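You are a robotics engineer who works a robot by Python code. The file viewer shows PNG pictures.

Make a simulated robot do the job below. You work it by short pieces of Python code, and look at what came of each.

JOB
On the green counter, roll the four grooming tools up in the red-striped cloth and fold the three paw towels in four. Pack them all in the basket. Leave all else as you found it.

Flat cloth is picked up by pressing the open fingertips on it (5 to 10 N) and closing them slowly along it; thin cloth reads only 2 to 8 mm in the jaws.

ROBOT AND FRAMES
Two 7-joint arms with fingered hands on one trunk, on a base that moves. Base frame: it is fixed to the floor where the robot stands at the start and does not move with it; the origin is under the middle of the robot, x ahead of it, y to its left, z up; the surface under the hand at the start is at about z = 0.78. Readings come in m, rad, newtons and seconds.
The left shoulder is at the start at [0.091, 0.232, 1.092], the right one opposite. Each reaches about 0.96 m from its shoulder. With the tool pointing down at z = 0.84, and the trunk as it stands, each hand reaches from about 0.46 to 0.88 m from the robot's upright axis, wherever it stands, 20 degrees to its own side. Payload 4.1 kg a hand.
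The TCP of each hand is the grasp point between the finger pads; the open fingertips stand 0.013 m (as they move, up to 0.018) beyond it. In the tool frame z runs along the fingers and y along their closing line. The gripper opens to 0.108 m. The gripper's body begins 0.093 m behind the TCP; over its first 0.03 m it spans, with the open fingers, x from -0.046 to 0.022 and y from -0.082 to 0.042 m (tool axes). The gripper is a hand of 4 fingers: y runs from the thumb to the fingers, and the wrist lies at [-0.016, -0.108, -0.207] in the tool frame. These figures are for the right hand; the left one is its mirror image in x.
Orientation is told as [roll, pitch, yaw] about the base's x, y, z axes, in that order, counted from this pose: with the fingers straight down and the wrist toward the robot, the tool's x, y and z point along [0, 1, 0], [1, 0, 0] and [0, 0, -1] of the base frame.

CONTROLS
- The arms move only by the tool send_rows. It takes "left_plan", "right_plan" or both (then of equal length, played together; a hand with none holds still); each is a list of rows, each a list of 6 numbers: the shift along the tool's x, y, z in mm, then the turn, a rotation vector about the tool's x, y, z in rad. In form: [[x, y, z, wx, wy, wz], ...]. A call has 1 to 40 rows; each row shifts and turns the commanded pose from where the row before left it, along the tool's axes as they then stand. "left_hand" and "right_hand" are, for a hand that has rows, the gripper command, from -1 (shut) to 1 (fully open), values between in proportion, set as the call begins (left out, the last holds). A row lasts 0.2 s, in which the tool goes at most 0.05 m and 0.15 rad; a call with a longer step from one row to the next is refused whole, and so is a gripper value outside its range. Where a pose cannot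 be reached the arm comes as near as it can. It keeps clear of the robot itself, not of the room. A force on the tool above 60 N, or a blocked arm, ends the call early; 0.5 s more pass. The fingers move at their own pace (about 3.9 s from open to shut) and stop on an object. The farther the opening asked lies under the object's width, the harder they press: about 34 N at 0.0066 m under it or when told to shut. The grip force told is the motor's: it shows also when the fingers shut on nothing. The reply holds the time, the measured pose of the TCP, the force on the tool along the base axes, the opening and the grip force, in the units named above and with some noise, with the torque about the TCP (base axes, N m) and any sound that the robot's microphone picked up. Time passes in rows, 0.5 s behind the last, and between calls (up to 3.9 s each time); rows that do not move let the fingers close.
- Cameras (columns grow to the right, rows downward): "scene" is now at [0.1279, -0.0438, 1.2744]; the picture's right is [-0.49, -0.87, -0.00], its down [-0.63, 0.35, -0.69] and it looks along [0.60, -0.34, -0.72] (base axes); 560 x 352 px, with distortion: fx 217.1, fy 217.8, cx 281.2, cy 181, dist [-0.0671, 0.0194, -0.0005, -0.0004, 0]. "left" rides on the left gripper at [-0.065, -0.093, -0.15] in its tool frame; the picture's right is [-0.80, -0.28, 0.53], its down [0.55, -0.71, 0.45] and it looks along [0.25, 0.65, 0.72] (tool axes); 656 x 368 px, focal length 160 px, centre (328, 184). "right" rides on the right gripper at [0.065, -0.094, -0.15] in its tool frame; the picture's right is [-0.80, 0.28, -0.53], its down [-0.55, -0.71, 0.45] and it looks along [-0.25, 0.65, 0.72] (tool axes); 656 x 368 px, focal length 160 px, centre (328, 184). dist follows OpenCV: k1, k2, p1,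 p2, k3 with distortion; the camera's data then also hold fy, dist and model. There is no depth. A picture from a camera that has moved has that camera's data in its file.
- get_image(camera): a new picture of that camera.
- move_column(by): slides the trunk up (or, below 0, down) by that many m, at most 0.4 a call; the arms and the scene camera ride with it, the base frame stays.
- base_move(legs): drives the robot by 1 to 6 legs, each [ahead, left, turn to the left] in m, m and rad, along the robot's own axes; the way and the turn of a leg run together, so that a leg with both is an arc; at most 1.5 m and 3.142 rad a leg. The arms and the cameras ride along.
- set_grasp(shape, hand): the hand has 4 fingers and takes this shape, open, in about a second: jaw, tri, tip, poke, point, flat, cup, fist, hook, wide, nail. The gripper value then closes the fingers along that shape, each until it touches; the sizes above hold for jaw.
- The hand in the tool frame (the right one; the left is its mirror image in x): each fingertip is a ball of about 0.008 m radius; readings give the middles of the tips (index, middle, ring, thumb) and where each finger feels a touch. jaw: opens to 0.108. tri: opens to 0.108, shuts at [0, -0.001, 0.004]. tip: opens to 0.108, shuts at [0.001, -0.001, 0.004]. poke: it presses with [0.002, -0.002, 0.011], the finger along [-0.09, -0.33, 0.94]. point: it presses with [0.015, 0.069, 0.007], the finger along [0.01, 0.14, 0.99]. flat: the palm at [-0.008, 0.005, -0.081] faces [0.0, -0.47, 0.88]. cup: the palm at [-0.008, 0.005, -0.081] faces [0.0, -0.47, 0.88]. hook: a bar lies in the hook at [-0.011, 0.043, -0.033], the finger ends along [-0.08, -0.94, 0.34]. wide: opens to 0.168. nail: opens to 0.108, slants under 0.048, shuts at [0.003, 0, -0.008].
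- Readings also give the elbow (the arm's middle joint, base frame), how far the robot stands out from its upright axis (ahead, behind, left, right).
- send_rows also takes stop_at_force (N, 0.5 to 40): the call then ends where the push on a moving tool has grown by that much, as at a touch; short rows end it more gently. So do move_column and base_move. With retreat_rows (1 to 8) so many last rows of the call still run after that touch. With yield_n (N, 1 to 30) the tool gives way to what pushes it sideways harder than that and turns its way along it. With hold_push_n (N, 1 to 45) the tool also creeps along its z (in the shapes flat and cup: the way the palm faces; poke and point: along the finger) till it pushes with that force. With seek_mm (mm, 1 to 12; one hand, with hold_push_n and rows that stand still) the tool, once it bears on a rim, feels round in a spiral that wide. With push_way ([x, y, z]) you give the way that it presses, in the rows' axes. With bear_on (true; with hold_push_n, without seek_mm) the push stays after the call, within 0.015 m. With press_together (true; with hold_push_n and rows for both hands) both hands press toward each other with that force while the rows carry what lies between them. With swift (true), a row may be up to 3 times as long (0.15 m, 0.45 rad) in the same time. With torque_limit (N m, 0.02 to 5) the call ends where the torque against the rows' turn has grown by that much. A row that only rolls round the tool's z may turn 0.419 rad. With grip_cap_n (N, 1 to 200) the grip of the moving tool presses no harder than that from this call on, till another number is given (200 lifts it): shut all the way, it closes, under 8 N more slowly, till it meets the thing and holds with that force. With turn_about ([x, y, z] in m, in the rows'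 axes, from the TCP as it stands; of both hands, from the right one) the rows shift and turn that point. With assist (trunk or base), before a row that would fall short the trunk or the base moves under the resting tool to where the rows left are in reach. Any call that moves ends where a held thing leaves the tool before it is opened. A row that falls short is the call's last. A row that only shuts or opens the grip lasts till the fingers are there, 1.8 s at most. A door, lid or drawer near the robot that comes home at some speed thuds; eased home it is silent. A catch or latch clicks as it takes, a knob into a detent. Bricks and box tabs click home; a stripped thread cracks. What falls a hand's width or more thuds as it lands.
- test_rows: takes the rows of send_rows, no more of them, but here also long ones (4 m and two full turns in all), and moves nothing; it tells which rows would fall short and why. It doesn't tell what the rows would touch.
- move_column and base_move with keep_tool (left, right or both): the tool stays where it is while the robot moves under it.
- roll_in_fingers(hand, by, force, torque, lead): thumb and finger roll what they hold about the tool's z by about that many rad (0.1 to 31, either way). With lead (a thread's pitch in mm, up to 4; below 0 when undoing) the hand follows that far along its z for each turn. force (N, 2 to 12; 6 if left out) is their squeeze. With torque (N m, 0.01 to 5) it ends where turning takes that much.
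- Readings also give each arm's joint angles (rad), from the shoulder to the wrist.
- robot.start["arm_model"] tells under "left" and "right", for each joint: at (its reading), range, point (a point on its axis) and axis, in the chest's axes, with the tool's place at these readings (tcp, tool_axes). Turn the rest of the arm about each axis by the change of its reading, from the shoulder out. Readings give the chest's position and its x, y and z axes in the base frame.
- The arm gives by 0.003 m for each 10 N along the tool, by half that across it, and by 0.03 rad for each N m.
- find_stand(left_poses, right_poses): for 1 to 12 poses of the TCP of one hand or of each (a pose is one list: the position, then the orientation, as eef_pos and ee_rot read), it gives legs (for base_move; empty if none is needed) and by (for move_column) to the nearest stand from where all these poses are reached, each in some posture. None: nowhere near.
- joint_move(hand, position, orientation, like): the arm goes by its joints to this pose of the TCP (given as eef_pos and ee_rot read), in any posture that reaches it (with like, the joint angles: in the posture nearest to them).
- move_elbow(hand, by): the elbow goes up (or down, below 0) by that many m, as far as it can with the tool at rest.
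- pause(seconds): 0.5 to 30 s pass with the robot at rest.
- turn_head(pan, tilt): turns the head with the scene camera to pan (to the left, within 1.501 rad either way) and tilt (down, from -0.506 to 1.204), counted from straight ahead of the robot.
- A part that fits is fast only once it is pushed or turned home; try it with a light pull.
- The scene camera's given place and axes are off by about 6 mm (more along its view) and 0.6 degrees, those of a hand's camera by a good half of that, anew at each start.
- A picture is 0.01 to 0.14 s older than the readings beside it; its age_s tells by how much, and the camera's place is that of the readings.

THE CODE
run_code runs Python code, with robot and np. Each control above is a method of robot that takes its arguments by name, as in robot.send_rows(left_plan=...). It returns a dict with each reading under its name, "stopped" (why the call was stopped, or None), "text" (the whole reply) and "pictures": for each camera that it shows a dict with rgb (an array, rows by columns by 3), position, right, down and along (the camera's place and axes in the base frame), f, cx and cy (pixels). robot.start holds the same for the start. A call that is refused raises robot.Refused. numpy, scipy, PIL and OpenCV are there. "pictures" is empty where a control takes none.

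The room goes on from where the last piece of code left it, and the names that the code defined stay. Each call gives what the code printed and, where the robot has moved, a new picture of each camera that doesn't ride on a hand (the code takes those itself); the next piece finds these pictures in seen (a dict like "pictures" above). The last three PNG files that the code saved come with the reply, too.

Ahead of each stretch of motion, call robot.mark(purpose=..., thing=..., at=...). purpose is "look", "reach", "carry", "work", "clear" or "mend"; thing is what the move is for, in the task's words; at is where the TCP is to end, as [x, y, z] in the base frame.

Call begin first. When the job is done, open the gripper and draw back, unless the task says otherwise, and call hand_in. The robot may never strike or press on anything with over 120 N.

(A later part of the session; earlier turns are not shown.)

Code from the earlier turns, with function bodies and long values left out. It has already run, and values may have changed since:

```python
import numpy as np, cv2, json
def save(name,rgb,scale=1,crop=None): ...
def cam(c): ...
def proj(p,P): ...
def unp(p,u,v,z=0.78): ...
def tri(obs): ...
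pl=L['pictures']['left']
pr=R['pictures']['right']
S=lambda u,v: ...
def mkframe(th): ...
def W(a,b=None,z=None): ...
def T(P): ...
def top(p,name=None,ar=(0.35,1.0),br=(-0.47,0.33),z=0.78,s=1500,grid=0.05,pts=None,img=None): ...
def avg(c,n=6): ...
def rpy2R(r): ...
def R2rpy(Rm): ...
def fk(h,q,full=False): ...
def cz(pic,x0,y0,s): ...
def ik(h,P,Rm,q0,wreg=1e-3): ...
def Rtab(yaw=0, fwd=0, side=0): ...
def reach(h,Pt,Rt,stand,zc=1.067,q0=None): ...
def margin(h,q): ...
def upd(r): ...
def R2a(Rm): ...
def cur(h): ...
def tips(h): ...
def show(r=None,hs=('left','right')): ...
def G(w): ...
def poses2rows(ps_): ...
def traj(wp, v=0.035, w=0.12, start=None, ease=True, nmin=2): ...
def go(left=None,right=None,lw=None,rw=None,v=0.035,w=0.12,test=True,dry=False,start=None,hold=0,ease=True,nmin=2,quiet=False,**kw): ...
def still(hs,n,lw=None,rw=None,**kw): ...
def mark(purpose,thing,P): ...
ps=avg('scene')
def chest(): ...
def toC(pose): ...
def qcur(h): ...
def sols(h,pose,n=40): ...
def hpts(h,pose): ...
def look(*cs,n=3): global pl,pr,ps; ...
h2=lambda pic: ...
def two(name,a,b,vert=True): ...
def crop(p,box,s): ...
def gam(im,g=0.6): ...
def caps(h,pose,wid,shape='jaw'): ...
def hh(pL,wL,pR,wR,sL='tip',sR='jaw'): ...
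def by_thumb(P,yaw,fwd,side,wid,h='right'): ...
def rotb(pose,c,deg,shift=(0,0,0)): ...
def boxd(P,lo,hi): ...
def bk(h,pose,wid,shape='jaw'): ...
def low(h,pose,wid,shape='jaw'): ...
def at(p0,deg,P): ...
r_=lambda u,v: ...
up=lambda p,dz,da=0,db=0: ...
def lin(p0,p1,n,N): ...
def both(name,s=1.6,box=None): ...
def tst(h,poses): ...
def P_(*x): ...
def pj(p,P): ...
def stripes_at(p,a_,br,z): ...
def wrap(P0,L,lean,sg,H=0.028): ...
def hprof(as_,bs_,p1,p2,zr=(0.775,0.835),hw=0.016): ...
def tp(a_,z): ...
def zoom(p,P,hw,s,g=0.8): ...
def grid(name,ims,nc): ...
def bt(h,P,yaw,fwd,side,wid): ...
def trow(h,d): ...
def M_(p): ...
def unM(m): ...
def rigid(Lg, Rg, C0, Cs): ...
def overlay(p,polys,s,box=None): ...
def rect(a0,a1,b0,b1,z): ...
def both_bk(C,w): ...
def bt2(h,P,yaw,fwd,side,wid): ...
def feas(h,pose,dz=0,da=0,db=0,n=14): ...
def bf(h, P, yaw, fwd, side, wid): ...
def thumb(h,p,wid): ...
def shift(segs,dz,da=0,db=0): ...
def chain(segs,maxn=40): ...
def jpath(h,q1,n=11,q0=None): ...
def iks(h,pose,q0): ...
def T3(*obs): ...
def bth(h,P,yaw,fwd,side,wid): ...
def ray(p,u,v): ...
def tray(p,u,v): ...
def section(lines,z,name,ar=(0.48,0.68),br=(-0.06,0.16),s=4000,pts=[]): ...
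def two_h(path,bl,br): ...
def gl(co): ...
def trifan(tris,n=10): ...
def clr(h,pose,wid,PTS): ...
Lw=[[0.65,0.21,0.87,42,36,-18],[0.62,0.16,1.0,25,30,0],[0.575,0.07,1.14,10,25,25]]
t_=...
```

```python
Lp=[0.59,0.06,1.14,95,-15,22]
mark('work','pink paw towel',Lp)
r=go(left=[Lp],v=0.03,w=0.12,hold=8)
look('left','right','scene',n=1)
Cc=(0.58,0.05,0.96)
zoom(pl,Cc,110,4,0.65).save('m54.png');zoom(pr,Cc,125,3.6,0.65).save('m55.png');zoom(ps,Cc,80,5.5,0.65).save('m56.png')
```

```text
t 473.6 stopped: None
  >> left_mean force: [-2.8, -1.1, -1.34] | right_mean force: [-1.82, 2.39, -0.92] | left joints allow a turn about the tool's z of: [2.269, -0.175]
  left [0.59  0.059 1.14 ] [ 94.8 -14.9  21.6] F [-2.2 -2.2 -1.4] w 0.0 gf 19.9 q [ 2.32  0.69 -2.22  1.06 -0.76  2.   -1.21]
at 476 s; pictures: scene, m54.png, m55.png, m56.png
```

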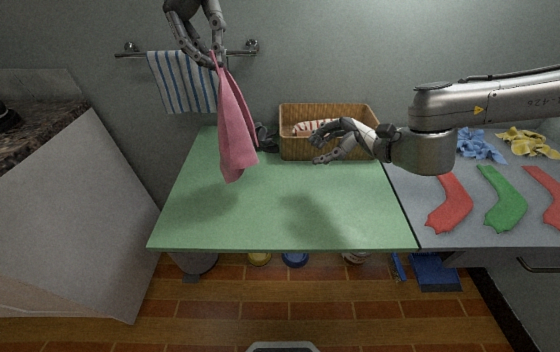

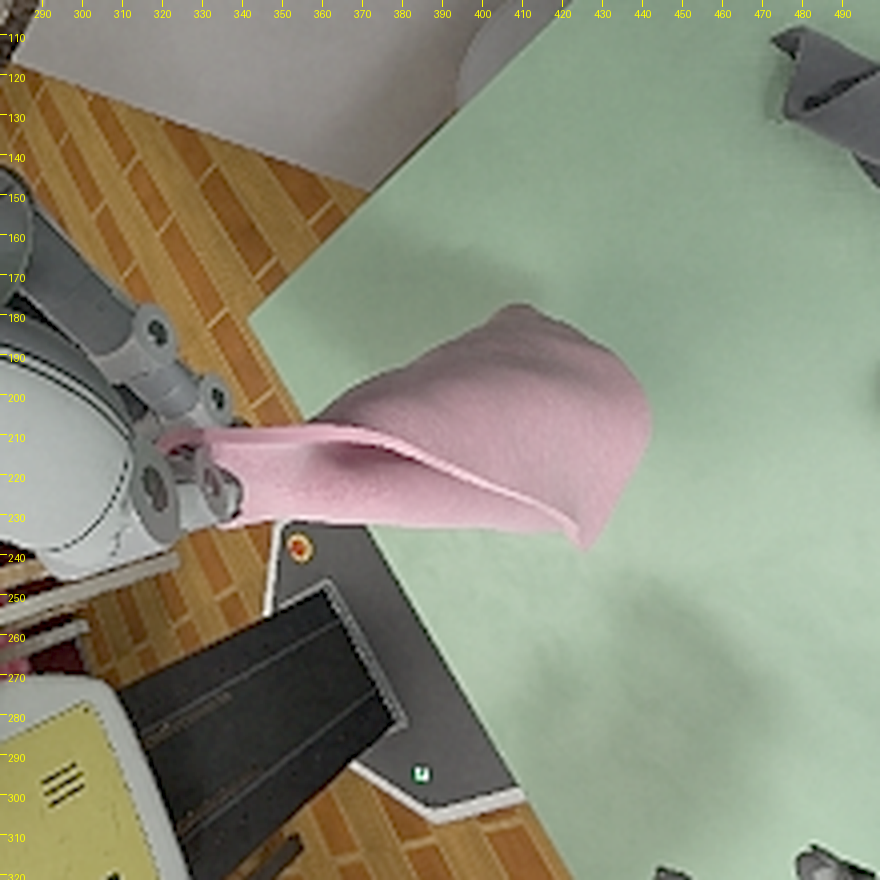

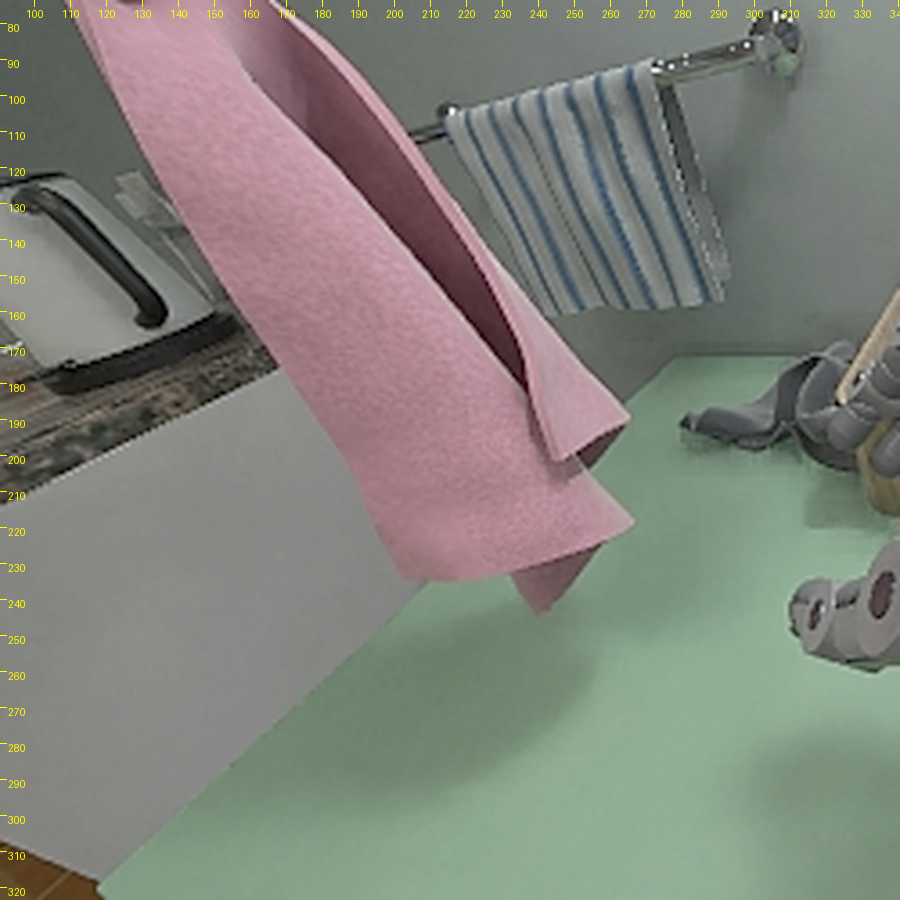

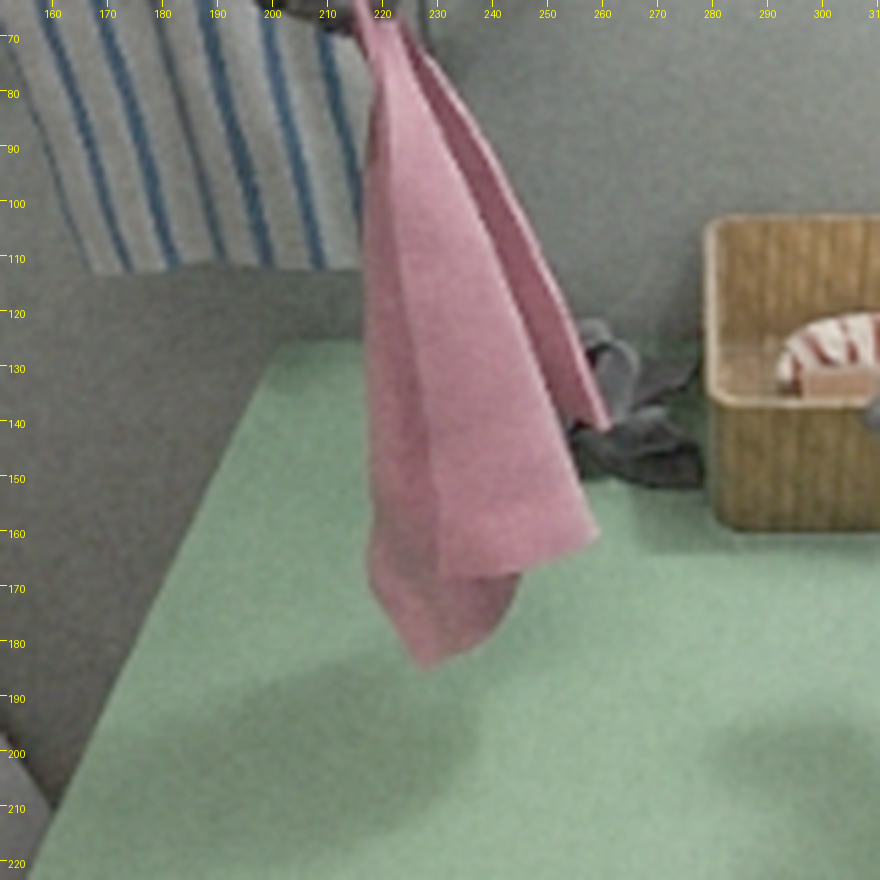

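```python
look('left','right','scene',n=1); a1=(pl,pr,ps)
look('left','right','scene',n=1)
Cc=(0.61,0.0,0.95)
grid('m57.png',[zoom(q,Cc,hw,300/hw,0.65) for q,hw in zip(a1+(pl,pr,ps),(50,50,35)*2)],3)
```

```text
at 483 s; pictures: m57.png
```

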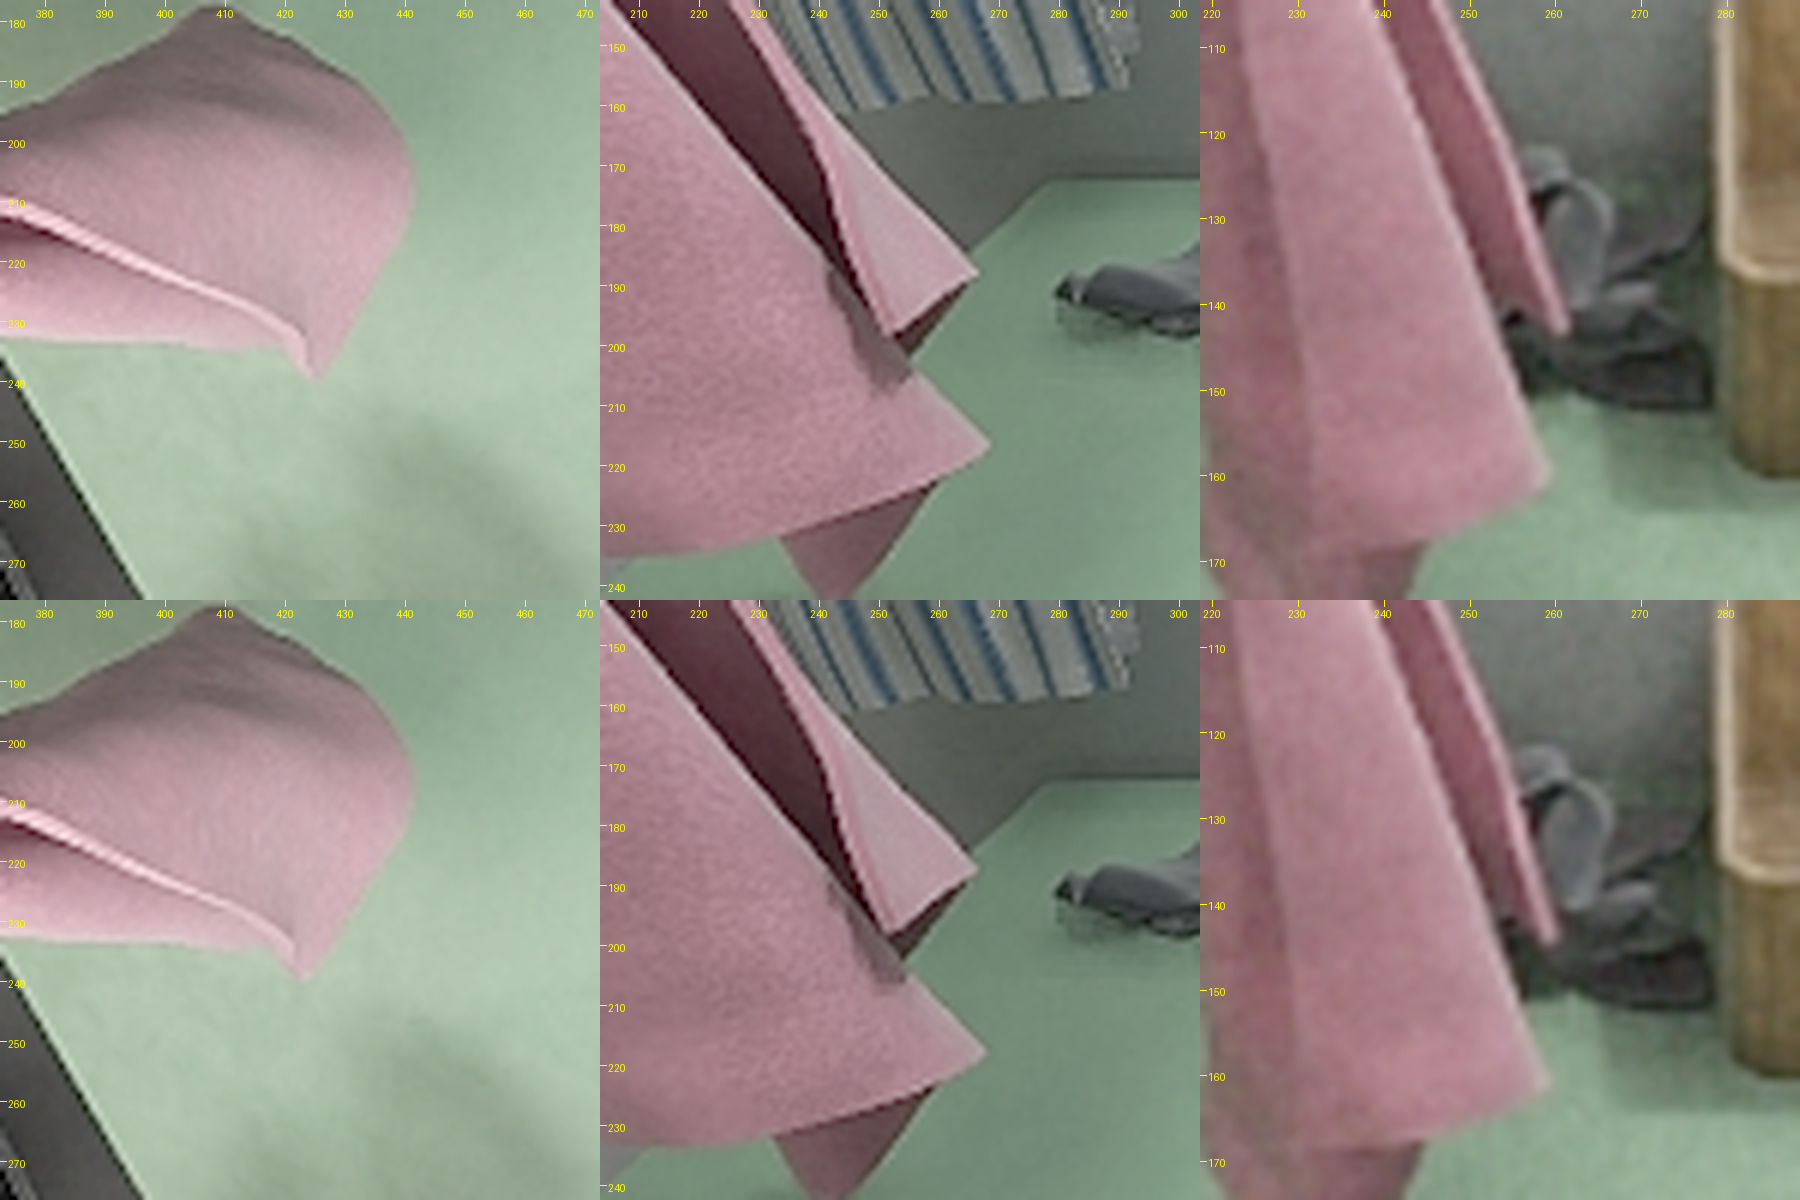

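```python
Cc=T3((pl,424,239),(pr,252,198.3),(ps,260.3,143.8))
Fb=T3((pl,441.5,208),(pr,266.5,187.3))
Rb=T3((pr,268,217),(ps,259.3,160))
# points on edge A-C : pick in right camera, match on the polyline in the left camera
def on_curve(p,u,v,q,uv):
    uv=np.array(uv,float); Q=np.concatenate([np.linspace(uv[i],uv[i+1],60) for i in range(len(uv)-1)]); best=None
    for a_,b_ in Q:
        P_t,e=tri([(p,u,v),(q,a_,b_)]); s=sum(np.linalg.norm(x) for x in e)
        if best is None or s<best[0]: best=(s,T(P_t))
    print(best[1].round(3),round(best[0],1)); return best[1]
edge=[(372,211),(385,217),(400,224),(412,229),(420,234),(424,239)]
E1=on_curve(pr,245.5,184,pl,edge);E2=on_curve(pr,241.5,170,pl,edge);E3=on_curve(pr,233,153,pl,edge)
B1=on_curve(pr,259,192.5,pl,[(424,239),(433,224),(441,210)])
# inner ridge silhouette
for u_,v_ in [(250,197),(238,183),(225,167)]: on_curve(pr,u_,v_,ps,[(238,105),(246,128),(252,143),(259,160)])
n_=np.cross(E2-Cc,Fb-Cc); print('normal',n_/np.linalg.norm(n_),'up edge',(E2-Cc)/np.linalg.norm(E2-Cc),'low edge',(Fb-Cc)/np.linalg.norm(Fb-Cc), np.linalg.norm(Cc-cur('left')[:3]))
```

```text
[ 0.596 -0.016  0.952] [[-2.4, 0.1], [3.2, 0.4], [-0.6, -0.8]]
[0.65  0.014 0.934] [[-0.7, -0.1], [0.5, -0.2]]
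[ 0.601 -0.009  0.898] [[0.2, 2.8], [-0.4, -1.8]]
[ 0.604 -0.001  0.974] 0.0
[ 0.611 -0.     0.995] 0.0
[0.617 0.006 1.021] 0.0
[ 0.61  -0.011  0.953] 0.0
[0.603 0.005 0.948] 0.0
[0.602 0.012 0.977] 0.1
[0.602 0.018 1.006] 0.0
normal [-0.5    0.857 -0.128] up edge [0.319 0.319 0.892] low edge [ 0.847  0.453 -0.276] 0.20304985070183387
at 483 s; pictures: none, as the robot has not moved
```

```python
Lp=[0.585,0.07,1.14,95,-36,22]
t_,_=chain([dict(left=[Lp])]); print(t_)
r=go(left=[Lp],v=0.02,w=0.07,hold=10)
look('left','right','scene',n=1)
Cc=(0.60,0.0,0.95)
grid('m58.png',[zoom(q,Cc,hw,300/hw,0.65) for q,hw in zip((pl,pr,ps),(60,60,45))],3)
```

```text
3 every row is in reach
t 488.0 stopped: None
  >> left_mean force: [-3.62, -2.81, -1.34] | right_mean force: [-2.27, 2.1, -0.99] | left joints allow a turn about the tool's z of: [2.094, -0.349]
  left [0.585 0.07  1.139] [ 95.1 -35.7  22.3] F [-2.8 -4.1 -0.8] w 0.0 gf 20.0 q [ 2.26  0.91 -2.13  1.21 -0.64  1.82 -1.24]
at 490 s; pictures: scene, m58.png
```

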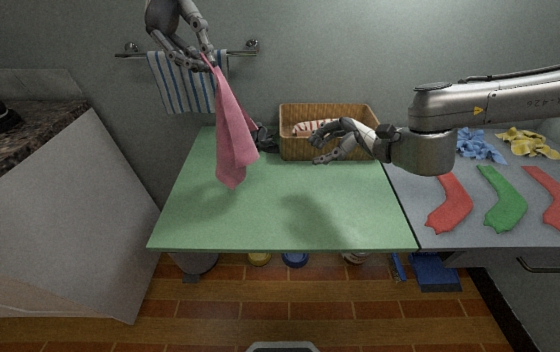

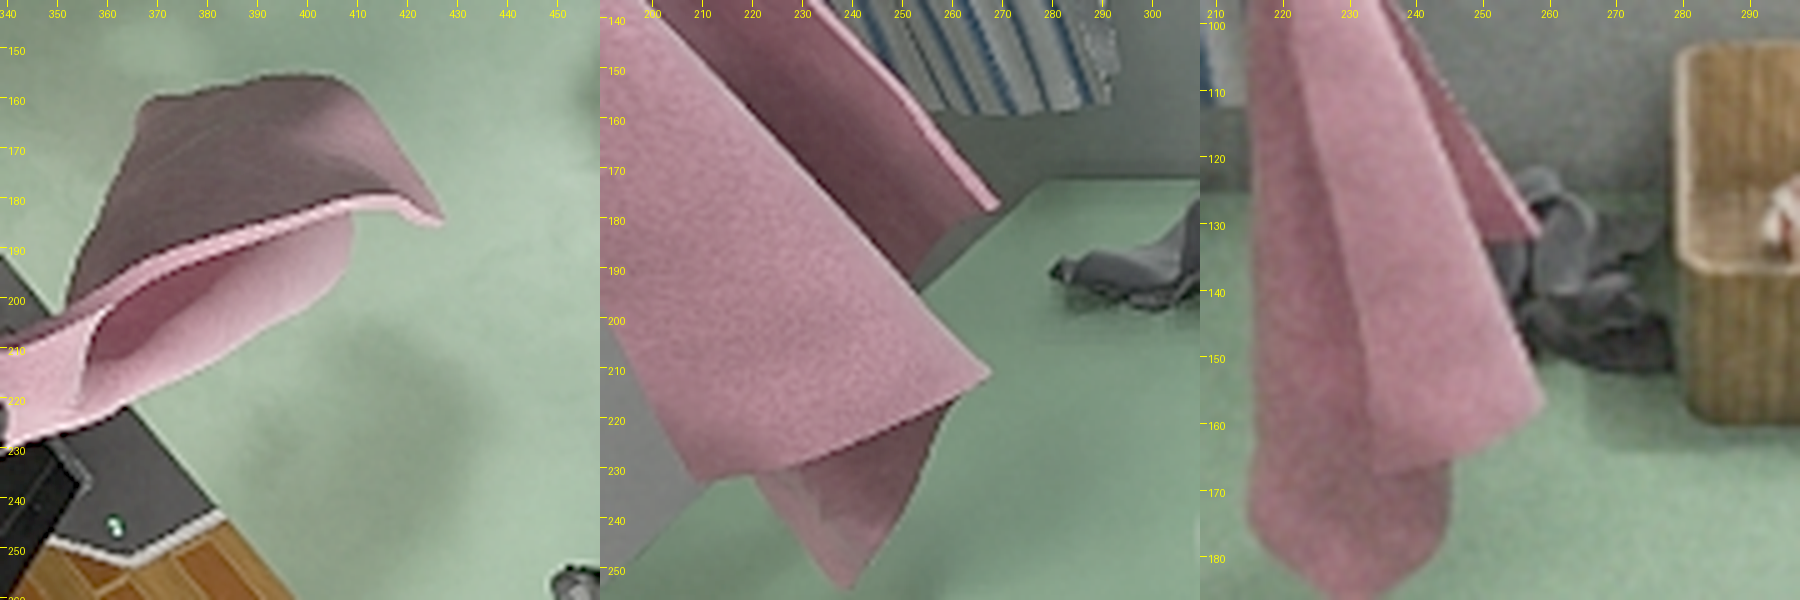

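```python
look('left','right','scene',n=1)
grid('m59.png',[zoom(q,(0.62,0.0,0.95),hw,300/hw,0.65) for q,hw in zip((pl,pr,ps),(50,50,35))],3)
```

```text
at 490 s; pictures: m59.png
```

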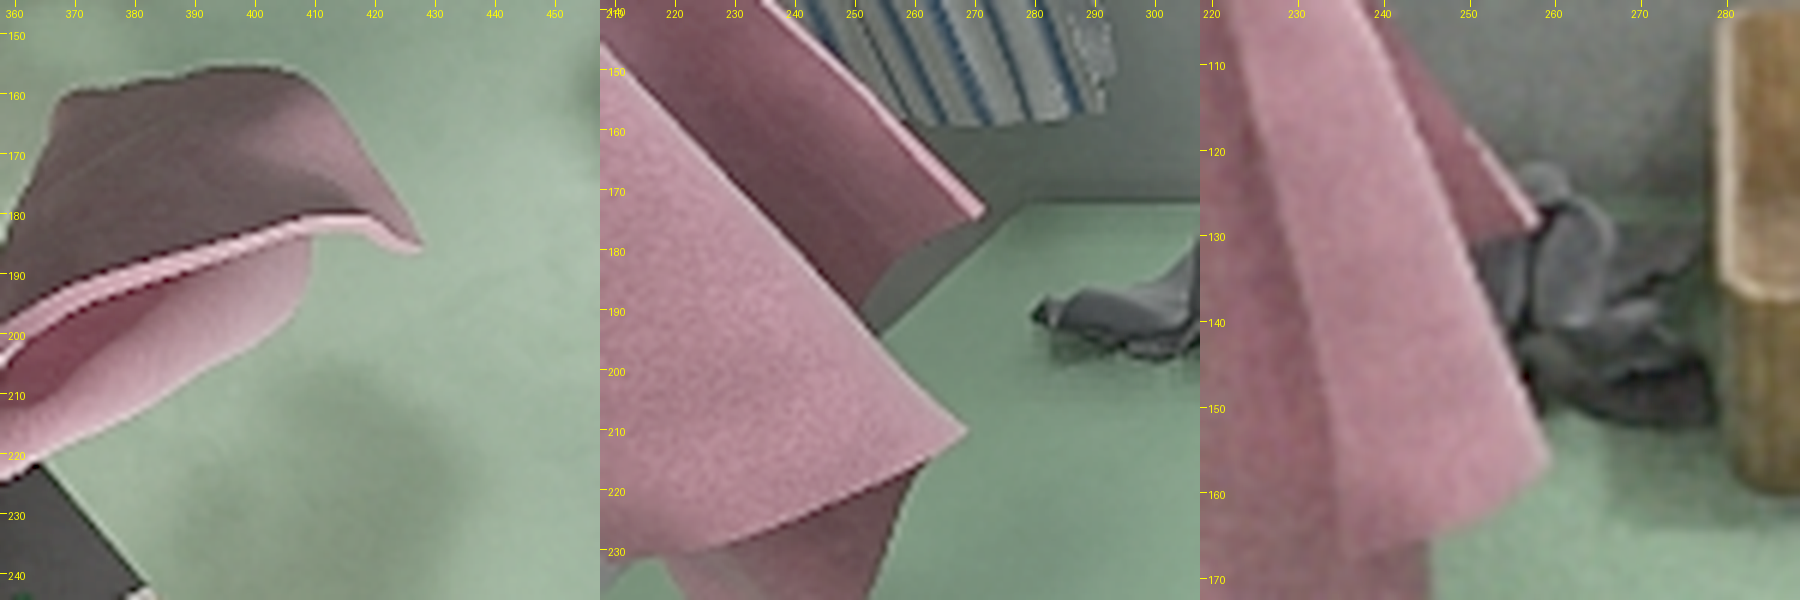

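```python
Cc=T3((pl,427,185.5),(pr,270.5,175),(ps,258.3,130))
edge=[(372,192),(390,187),(405,182.5),(418,181.5),(427,185.5)]
E1=on_curve(pr,259,162,pl,edge);E2=on_curve(pr,247,149.5,pl,edge)
lowe=[(427,185.5),(418,169),(410,158.5),(400,155.5),(385,158)]
B1=on_curve(pr,259,179.5,pl,lowe);B2=on_curve(pr,252,187,pl,lowe)
Rb=T3((pr,268.5,210.5),(ps,259.3,156.5),(pl,408,192))
R1=on_curve(pr,243,183,ps,[(237,103),(246,125),(252,139),(259,156)])
ue=(E2-Cc)/np.linalg.norm(E2-Cc); le=(B1-Cc)/np.linalg.norm(B1-Cc); n_=np.cross(ue,le); n_/=np.linalg.norm(n_)
print(ue,le,n_,np.linalg.norm(Cc-cur('left')[:3]))
```

```text
[ 0.656 -0.004  0.954] [[-0.1, 1.0], [1.4, 1.5], [-1.1, -1.2]]
[0.658 0.012 0.984] 0.0
[0.657 0.024 1.01 ] 0.0
[0.667 0.045 0.941] 0.0
[0.659 0.066 0.927] 0.0
[ 0.612 -0.005  0.902] [[1.1, 3.0], [-1.5, -2.0], [0.4, 0.9]]
[0.608 0.009 0.973] 0.0
[0.017 0.45  0.893] [ 0.2    0.945 -0.26 ] [-0.98   0.186 -0.075] 0.21127552726953966
at 490 s; pictures: none, as the robot has not moved
```

```python
ang=(-10,6,63); R_=Rtab(*ang)
g_=np.r_[Cc+0.017*R_[:,0]+0.017*R_[:,2],ang]; pre=np.r_[g_[:3]-0.055*R_[:,2],ang]
print(g_.round(3),pre.round(3),hh(cur('left'),0,g_,0.036,'jaw','jaw'),bk('right',pre,0.036))
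Ls=[[0.58,0.06,1.125,60,-20,15],[0.56,0.045,1.095,25,0,7],[0.53,0.029,1.065,-8,12,0]]
Rs=[[0.635,-0.055,0.99,-10,10,52],[0.585,-0.125,1.03,-10,15,30],[0.53,-0.166,1.065,-10,12,0]]
t_,outs=chain([dict(right=[pre,g_]),dict(left=Ls,right=Rs,v=0.025,w=0.12)]); print(t_)
o=outs[1]; print([round(float(np.linalg.norm(l[:3]-r_[:3])),3) for l,r_ in zip(o['left'],o['right'])]); print([float(hh(l,0,r_,0,'jaw','jaw')[0]) for l,r_ in zip(o['left'],o['right'])])
if t_.split(' ',1)[1].startswith('every'):
    mark('reach','pink paw towel corner',g_)
    r=go(right=[pre,g_],rw=0.036,v=[0.028,0.014],w=0.1,hold=1)
    look('left','right','scene',n=1)
    grid('m60.png',[zoom(q,Cc,hw,300/hw,0.65) for q,hw in zip((pl,pr,ps),(50,50,35))],3)
```

```text
[  0.659   0.019   0.962 -10.      6.     63.   ] [  0.648  -0.029   0.987 -10.      6.     63.   ] (np.float64(0.1237), np.int64(14), np.int64(17)) 0.0828
22 every row is in reach
[0.199, 0.196, 0.193, 0.191, 0.188, 0.186, 0.185, 0.183, 0.182, 0.182, 0.182, 0.183, 0.184, 0.186, 0.188, 0.19, 0.193, 0.195]
[0.1237, 0.1295, 0.1349, 0.1399, 0.1449, 0.1429, 0.14, 0.1371, 0.1344, 0.1229, 0.1013, 0.0802, 0.0604, 0.0417, 0.0265, 0.018, 0.0178, 0.024]
t 494.0 stopped: None
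  >> right joints allow a turn about the tool's z of: [6.283, -2.967]
  right [0.658 0.018 0.962] [-9.7  6.1 62.7] F [-0.9  1.3  0.1] w 0.0364 gf 0.1 q [ 1.49  0.84 -1.32  1.97 -2.73  0.78 -0.59]
at 494 s; pictures: scene, m60.png
```

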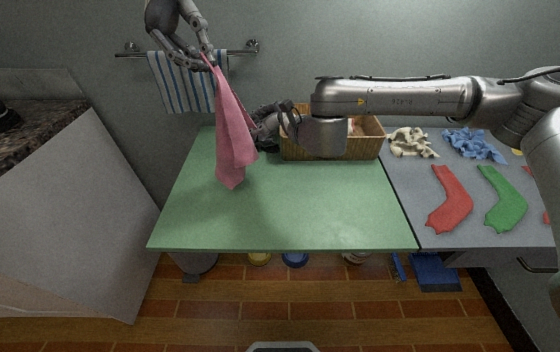

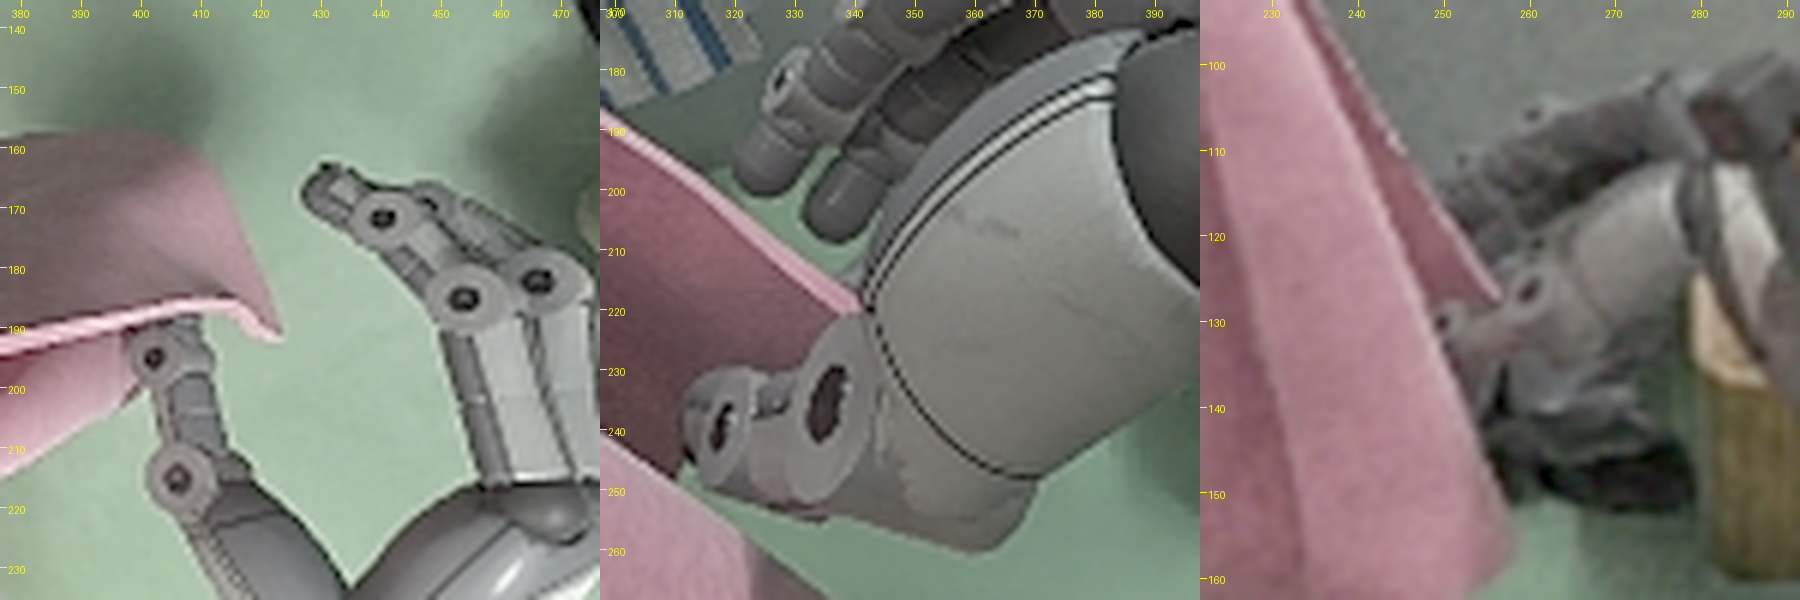

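```python
r=upd(robot.send_rows(right_plan=[[0,-0.4,0.4,0,0,0]]*5+[[0.]*6]*4,right_hand=-1,grip_cap_n=20)); show(r,['right'])
look('left','right',n=1); a1=(pl,pr)
grid('m61.png',[zoom(q,Cc,50,5,0.65) for q in a1],2)
```

```text
t 498.5 stopped: None
  >> left_mean force: [-3.41, -1.9, -1.32] | right_mean force: [-0.42, 1.68, -0.74] | right joints allow a turn about the tool's z of: [6.283, -2.967]
  right [0.657 0.021 0.961] [-9.7  6.1 62.7] F [-1.1  1.5 -0.8] w 0.0 gf 19.8 q [ 1.49  0.84 -1.32  1.97 -2.73  0.78 -0.59]
at 498 s; pictures: scene, m61.png
```

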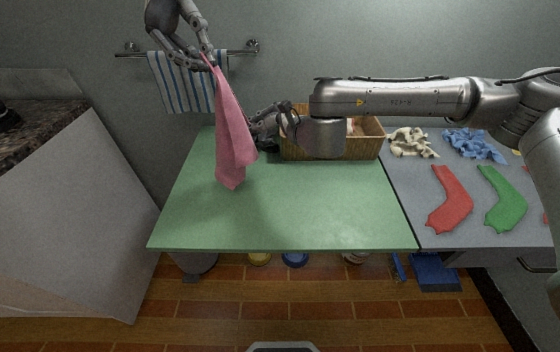

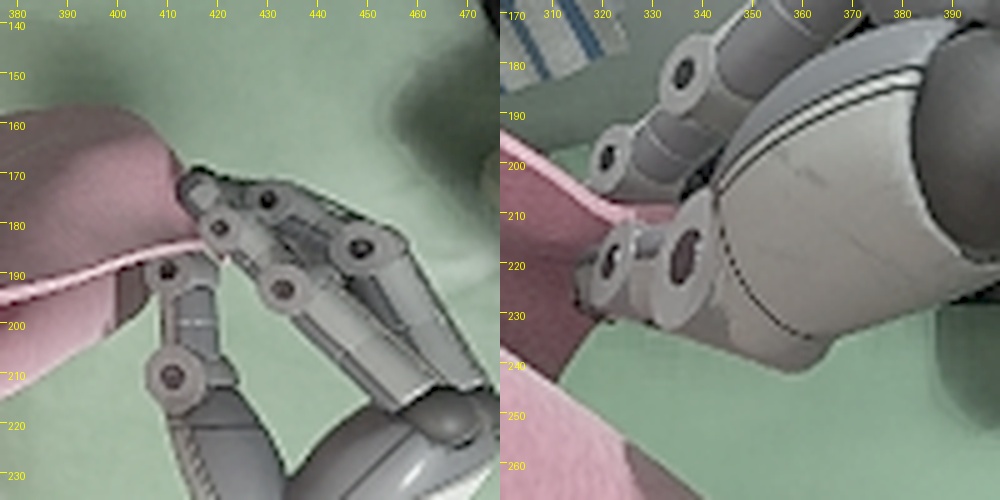

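```python
Ls=[[0.58,0.063,1.125,60,-20,15],[0.56,0.05,1.09,22,0,7],[0.525,0.031,1.055,-8,12,0]]
Rs=[[0.635,-0.055,0.99,-10,10,52],[0.585,-0.125,1.025,-7,15,30],[0.525,-0.166,1.055,-6,12,0]]
t_,outs=chain([dict(left=Ls,right=Rs,v=0.025,w=0.12)]); print(t_)
o=outs[0]; print(max(round(float(np.linalg.norm(l[:3]-r_[:3])),3) for l,r_ in zip(o['left'],o['right'])),min(float(hh(l,0,r_,0,'jaw','jaw')[0]) for l,r_ in zip(o['left'],o['right'])))
if t_.split(' ',1)[1].startswith('every'):
    mark('work','pink paw towel',Rs[-1])
    r=go(left=Ls,right=Rs,v=0.025,w=0.12,hold=5)
    look('left','right','scene',n=2)
    grid('m62.png',[zoom(pl,(0.53,-0.08,0.93),120,3,0.6),zoom(pr,(0.53,-0.08,0.93),120,3,0.6)],2)
    zoom(ps,(0.53,-0.08,0.92),80,5.5,0.6).save('m63.png')
```

```text
17 every row is in reach
0.198 0.0298
t 503.6 stopped: None
  >> left_mean force: [-1.2, -1.31, -1.25] | right_mean force: [-0.11, -0.21, -0.91] | left joints allow a turn about the tool's z of: [0.698, -5.236] | right joints allow a turn about the tool's z of: [5.236, -1.047]
  left [0.525 0.03  1.056] [-7.7 12.  -0.1] F [-0.5 -1.6 -1.4] w 0.0 gf 20.3 q [ 2.45  1.14 -1.95  2.21 -1.77  0.97 -1.61]
  right [ 0.524 -0.166  1.054] [-6.2 12.   0.6] F [-0.2 -0.1 -1. ] w 0.0 gf 20.3 q [ 2.22  1.08 -1.62  2.2  -1.79  1.38 -1.41]
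at 505 s; pictures: scene, m62.png, m63.png
```

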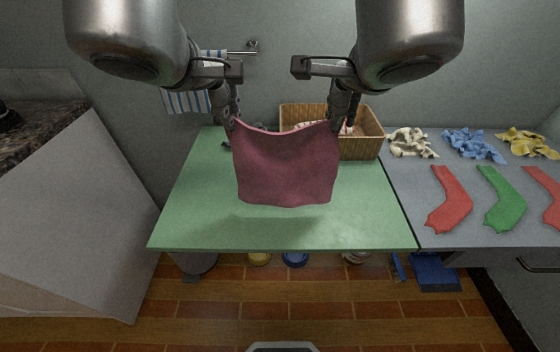

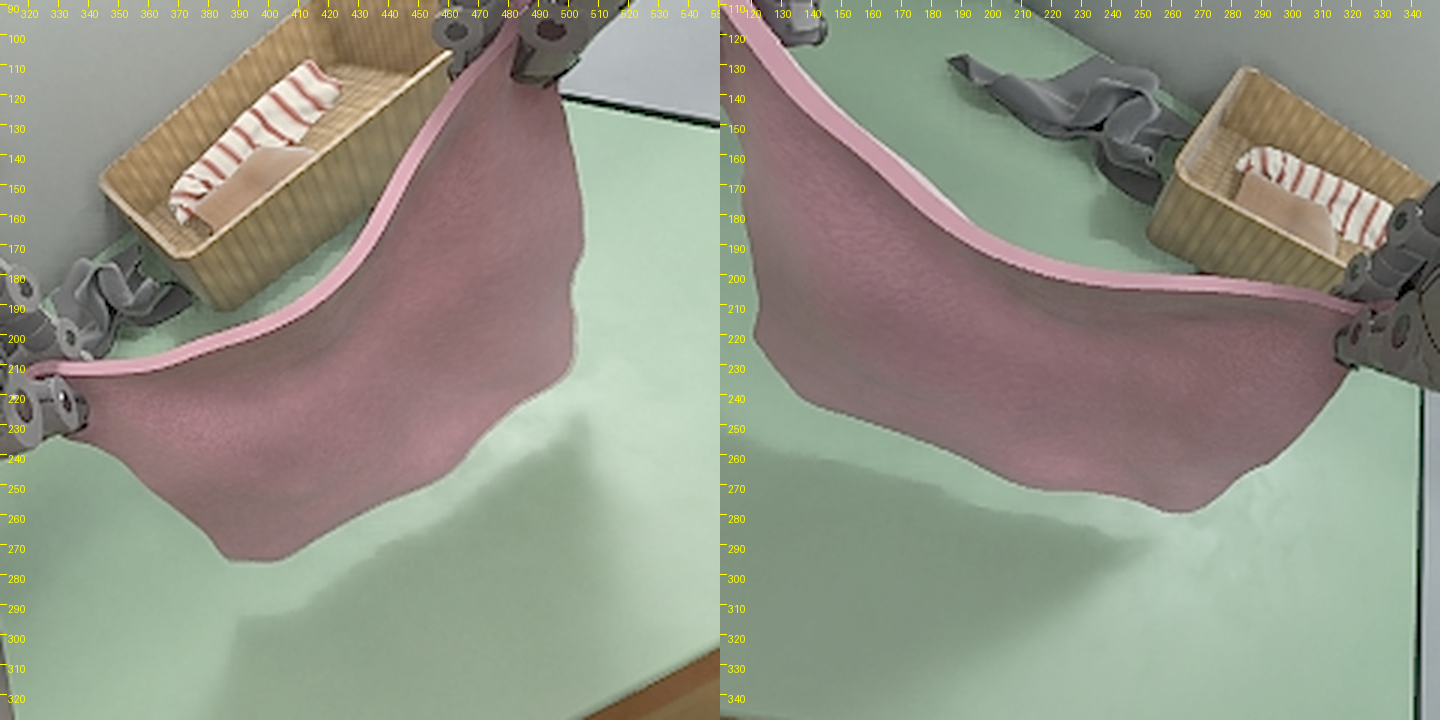

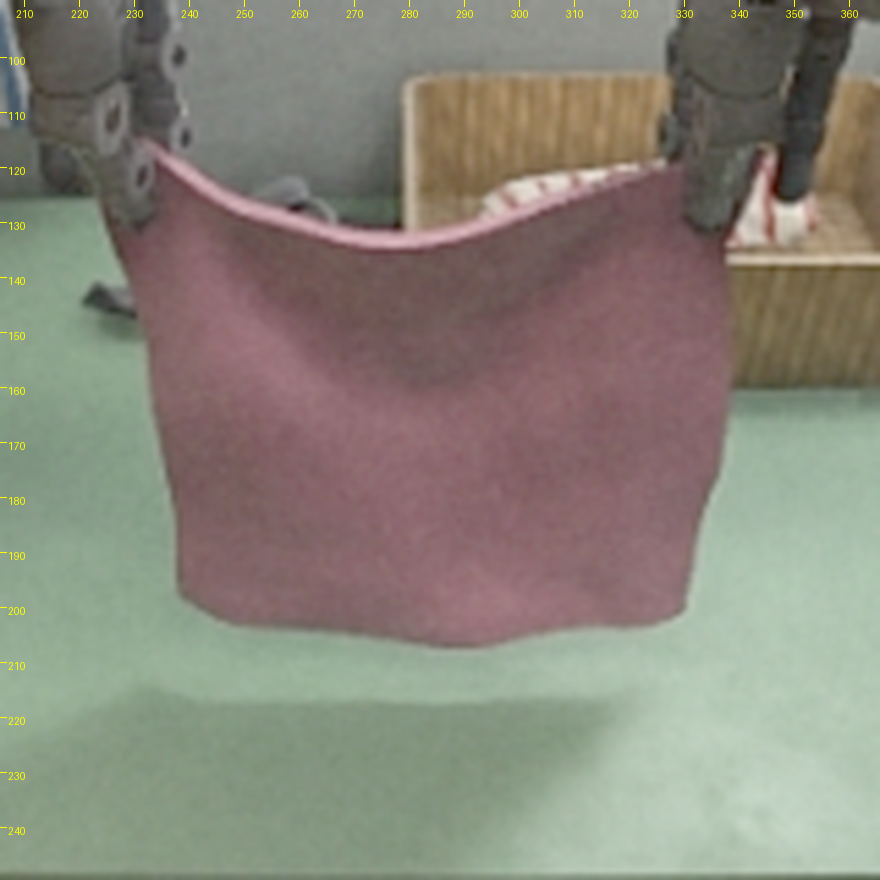

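```python
T3((ps,238,198),(pl,386,275),(pr,120.5,221))
T3((ps,330,200),(pl,501,212),(pr,266,278))
T3((ps,290,207),(pl,460,246),(pr,210,271))
tope=[(322,212),(340,211.5),(360,210),(380,203),(400,197),(418,187),(432,171),(445,149),(458,124),(472,106),(484,92)]
pts_=[on_curve(pr,u_,v_,pl,tope) for u_,v_ in [(125,123),(145,144),(170,166),(195,186),(220,197),(250,202),(280,204),(305,207),(322,210)]]
print(sum(np.linalg.norm(pts_[i+1]-pts_[i]) for i in range(len(pts_)-1)),np.linalg.norm(pts_[-1]-pts_[0]))
```

```text
[0.527 0.054 0.83 ] [[-2.3, -2.0], [-0.8, 0.9], [5.4, 5.1]]
[ 0.518 -0.187  0.819] [[-4.5, 1.4], [1.3, -3.5], [3.1, 1.3]]
[ 0.505 -0.088  0.813] [[-1.2, -0.6], [-0.3, 1.4], [3.1, 1.0]]
[0.51  0.011 1.064] 0.1
[ 0.509 -0.     1.053] 0.0
[ 0.504 -0.021  1.047] 0.0
[ 0.503 -0.041  1.038] 0.0
[ 0.521 -0.056  1.01 ] 0.0
[ 0.673 -0.08   0.808] 0.0
[ 0.496 -0.107  1.074] 0.0
[ 0.494 -0.124  1.087] 0.0
[ 0.506 -0.145  1.078] 1.7
0.717963879514016 0.15627018254705263
at 505 s; pictures: none, as the robot has not moved
```

```python
path=[(0.535,1.026,0.0,-4,-4,12),(0.588,0.997,0.0,-3,-2,10),(0.637,0.948,0.0,-2,0,8),(0.686,0.896,0.0,-2,0,8)]
Lw,Rw=two_h(path,0.036,-0.170)
print([float(hh(l,0,r_,0,'jaw','jaw')[0]) for l,r_ in zip(Lw,Rw)],bk('right',Rw[-1],0))
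t_,outs=chain([dict(left=Lw,right=Rw)]); print(t_)
if t_.split(' ',1)[1].startswith('every'):
    mark('work','pink paw towel',Rw[-1])
    r=go(left=Lw,right=Rw,v=0.018,w=0.1,hold=2)
    look('left','right','scene',n=3)
    both('m64.png',1.3)
    top(ps,'m65.png',ar=(0.42,0.76),br=(-0.26,0.14),s=2400,z=0.784,grid=0.02)
    zoom(ps,(0.65,-0.07,0.85),60,7,0.6).save('m66.png')
```

```text
[0.035, 0.0366, 0.0383, 0.0383] 0.0192
6 every row is in reach
t 508.6 stopped: None
  >> left_mean force: [-1.71, -0.95, 1.08] | right_mean force: [0.03, 0.85, -0.2] | left joints allow a turn about the tool's z of: [0.524, -5.585] | right joints allow a turn about the tool's z of: [5.236, -0.698]
  left [0.687 0.035 0.896] [-2.3  8.4  0.1] F [-1.2 -1.5  1.2] w 0.0 gf 20.1 q [ 2.05  0.85 -2.04  1.78 -2.02  0.8  -1.54]
  right [ 0.686 -0.171  0.896] [ 0.1  8.  -0.5] F [-0.3  0.7  0. ] w 0.0 gf 20.1 q [ 1.86  0.91 -1.77  1.78 -2.07  1.02 -1.63]
at 509 s; pictures: scene, m64.png, m65.png, m66.png
```

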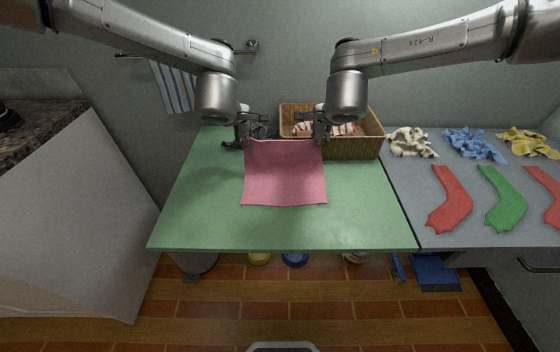

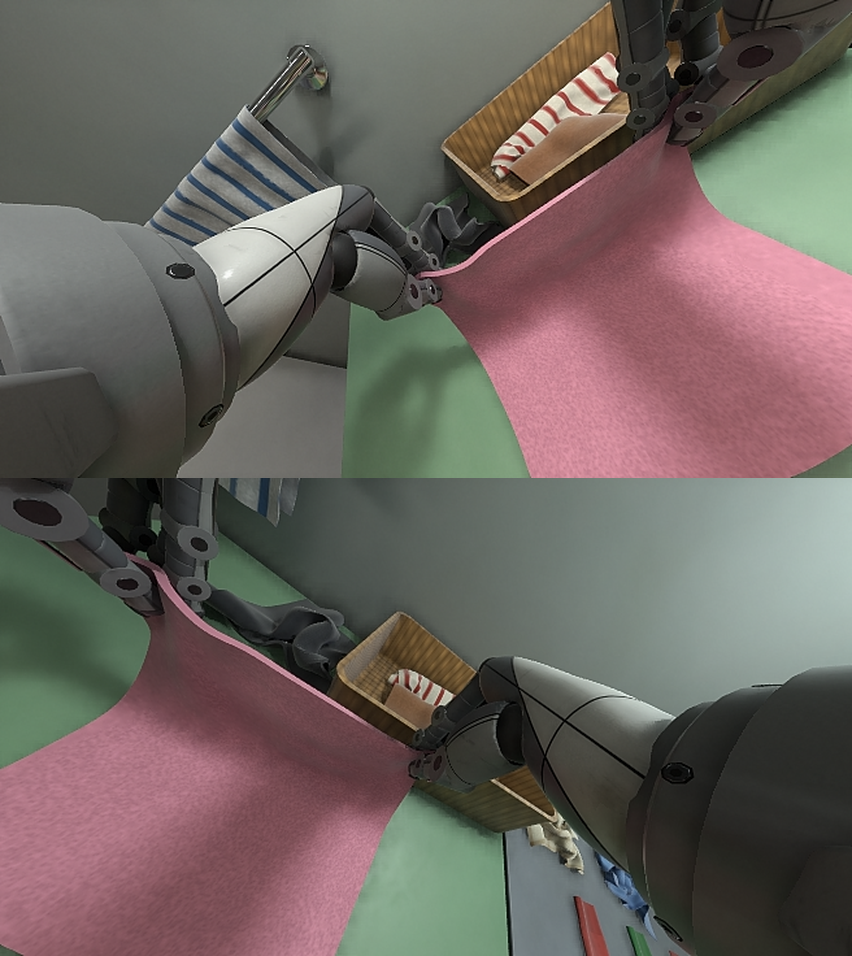

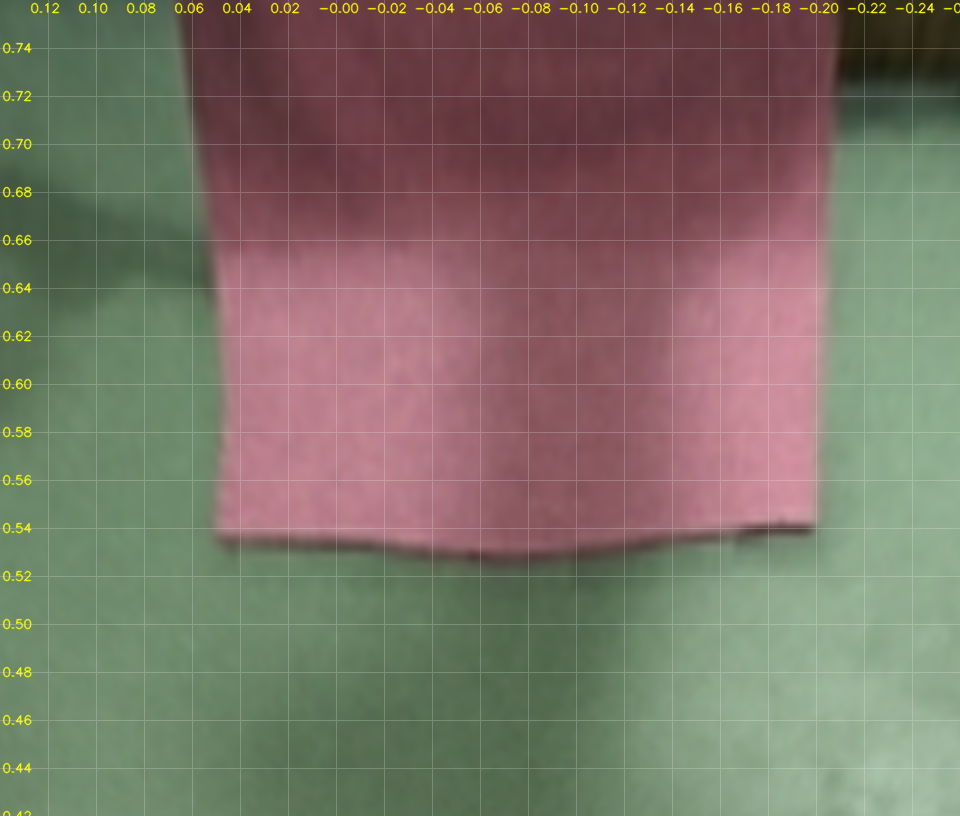

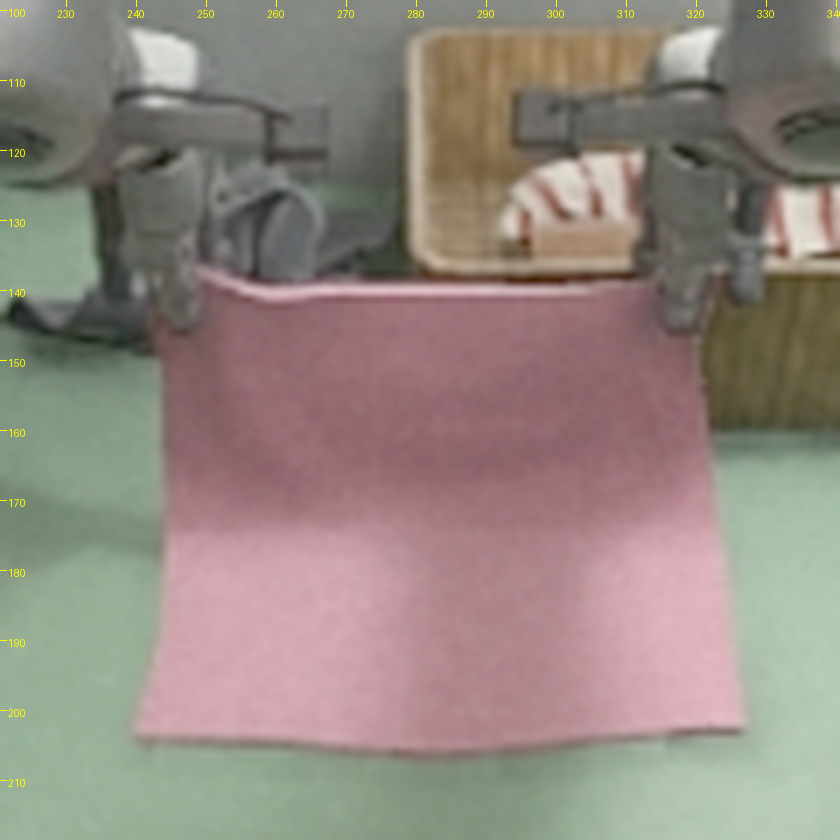

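```python
Lw=[[0.638,0.033,0.881,-2,22,0],[0.592,0.030,0.847,-1,33,0],[0.555,0.028,0.811,0,40,0]]
Rw=[[0.640,-0.173,0.881,1,22,0],[0.596,-0.176,0.847,2,33,0],[0.560,-0.178,0.811,3,40,0]]
print([float(hh(l,0,r_,0,'jaw','jaw')[0]) for l,r_ in zip(Lw,Rw)])
Lc=up(Lw[-1],0.030,-0.030); Lc[4]=33; Rc=up(Rw[-1],0.030,-0.030); Rc[4]=33
t_,outs=chain([dict(left=Lw,right=Rw),dict(left=[Lc],right=[Rc])]); print(t_)
if t_.split(' ',1)[1].startswith('every'):
    mark('work','pink paw towel',Rw[-1])
    r=go(left=Lw,right=Rw,v=0.02,w=0.1,hold=1)
    look('left','right','scene',n=2)
    both('m67.png',1.3)
    top(ps,'m68.png',ar=(0.46,0.72),br=(-0.24,0.10),s=2400,z=0.786,grid=0.02)
```

```text
[0.0421, 0.0431, 0.0435]
6 every row is in reach
t 511.6 stopped: None
  >> left joints allow a turn about the tool's z of: [0.349, -0.698] | right joints allow a turn about the tool's z of: [5.76, -0.175]
  left [0.554 0.027 0.812] [ 0.3 39.5 -0.2] F [1.7 0.4 0.9] w 0.0 gf 19.9 q [ 1.81  0.46 -2.13  2.36 -2.86  1.9  -0.59]
  right [ 0.56  -0.178  0.811] [ 2.9 39.8  0.3] F [ 0.3  1.1 -0.5] w 0.0 gf 20.1 q [ 1.92  0.37 -2.32  2.37 -2.86  1.83 -0.38]
at 512 s; pictures: scene, m67.png, m68.png
```

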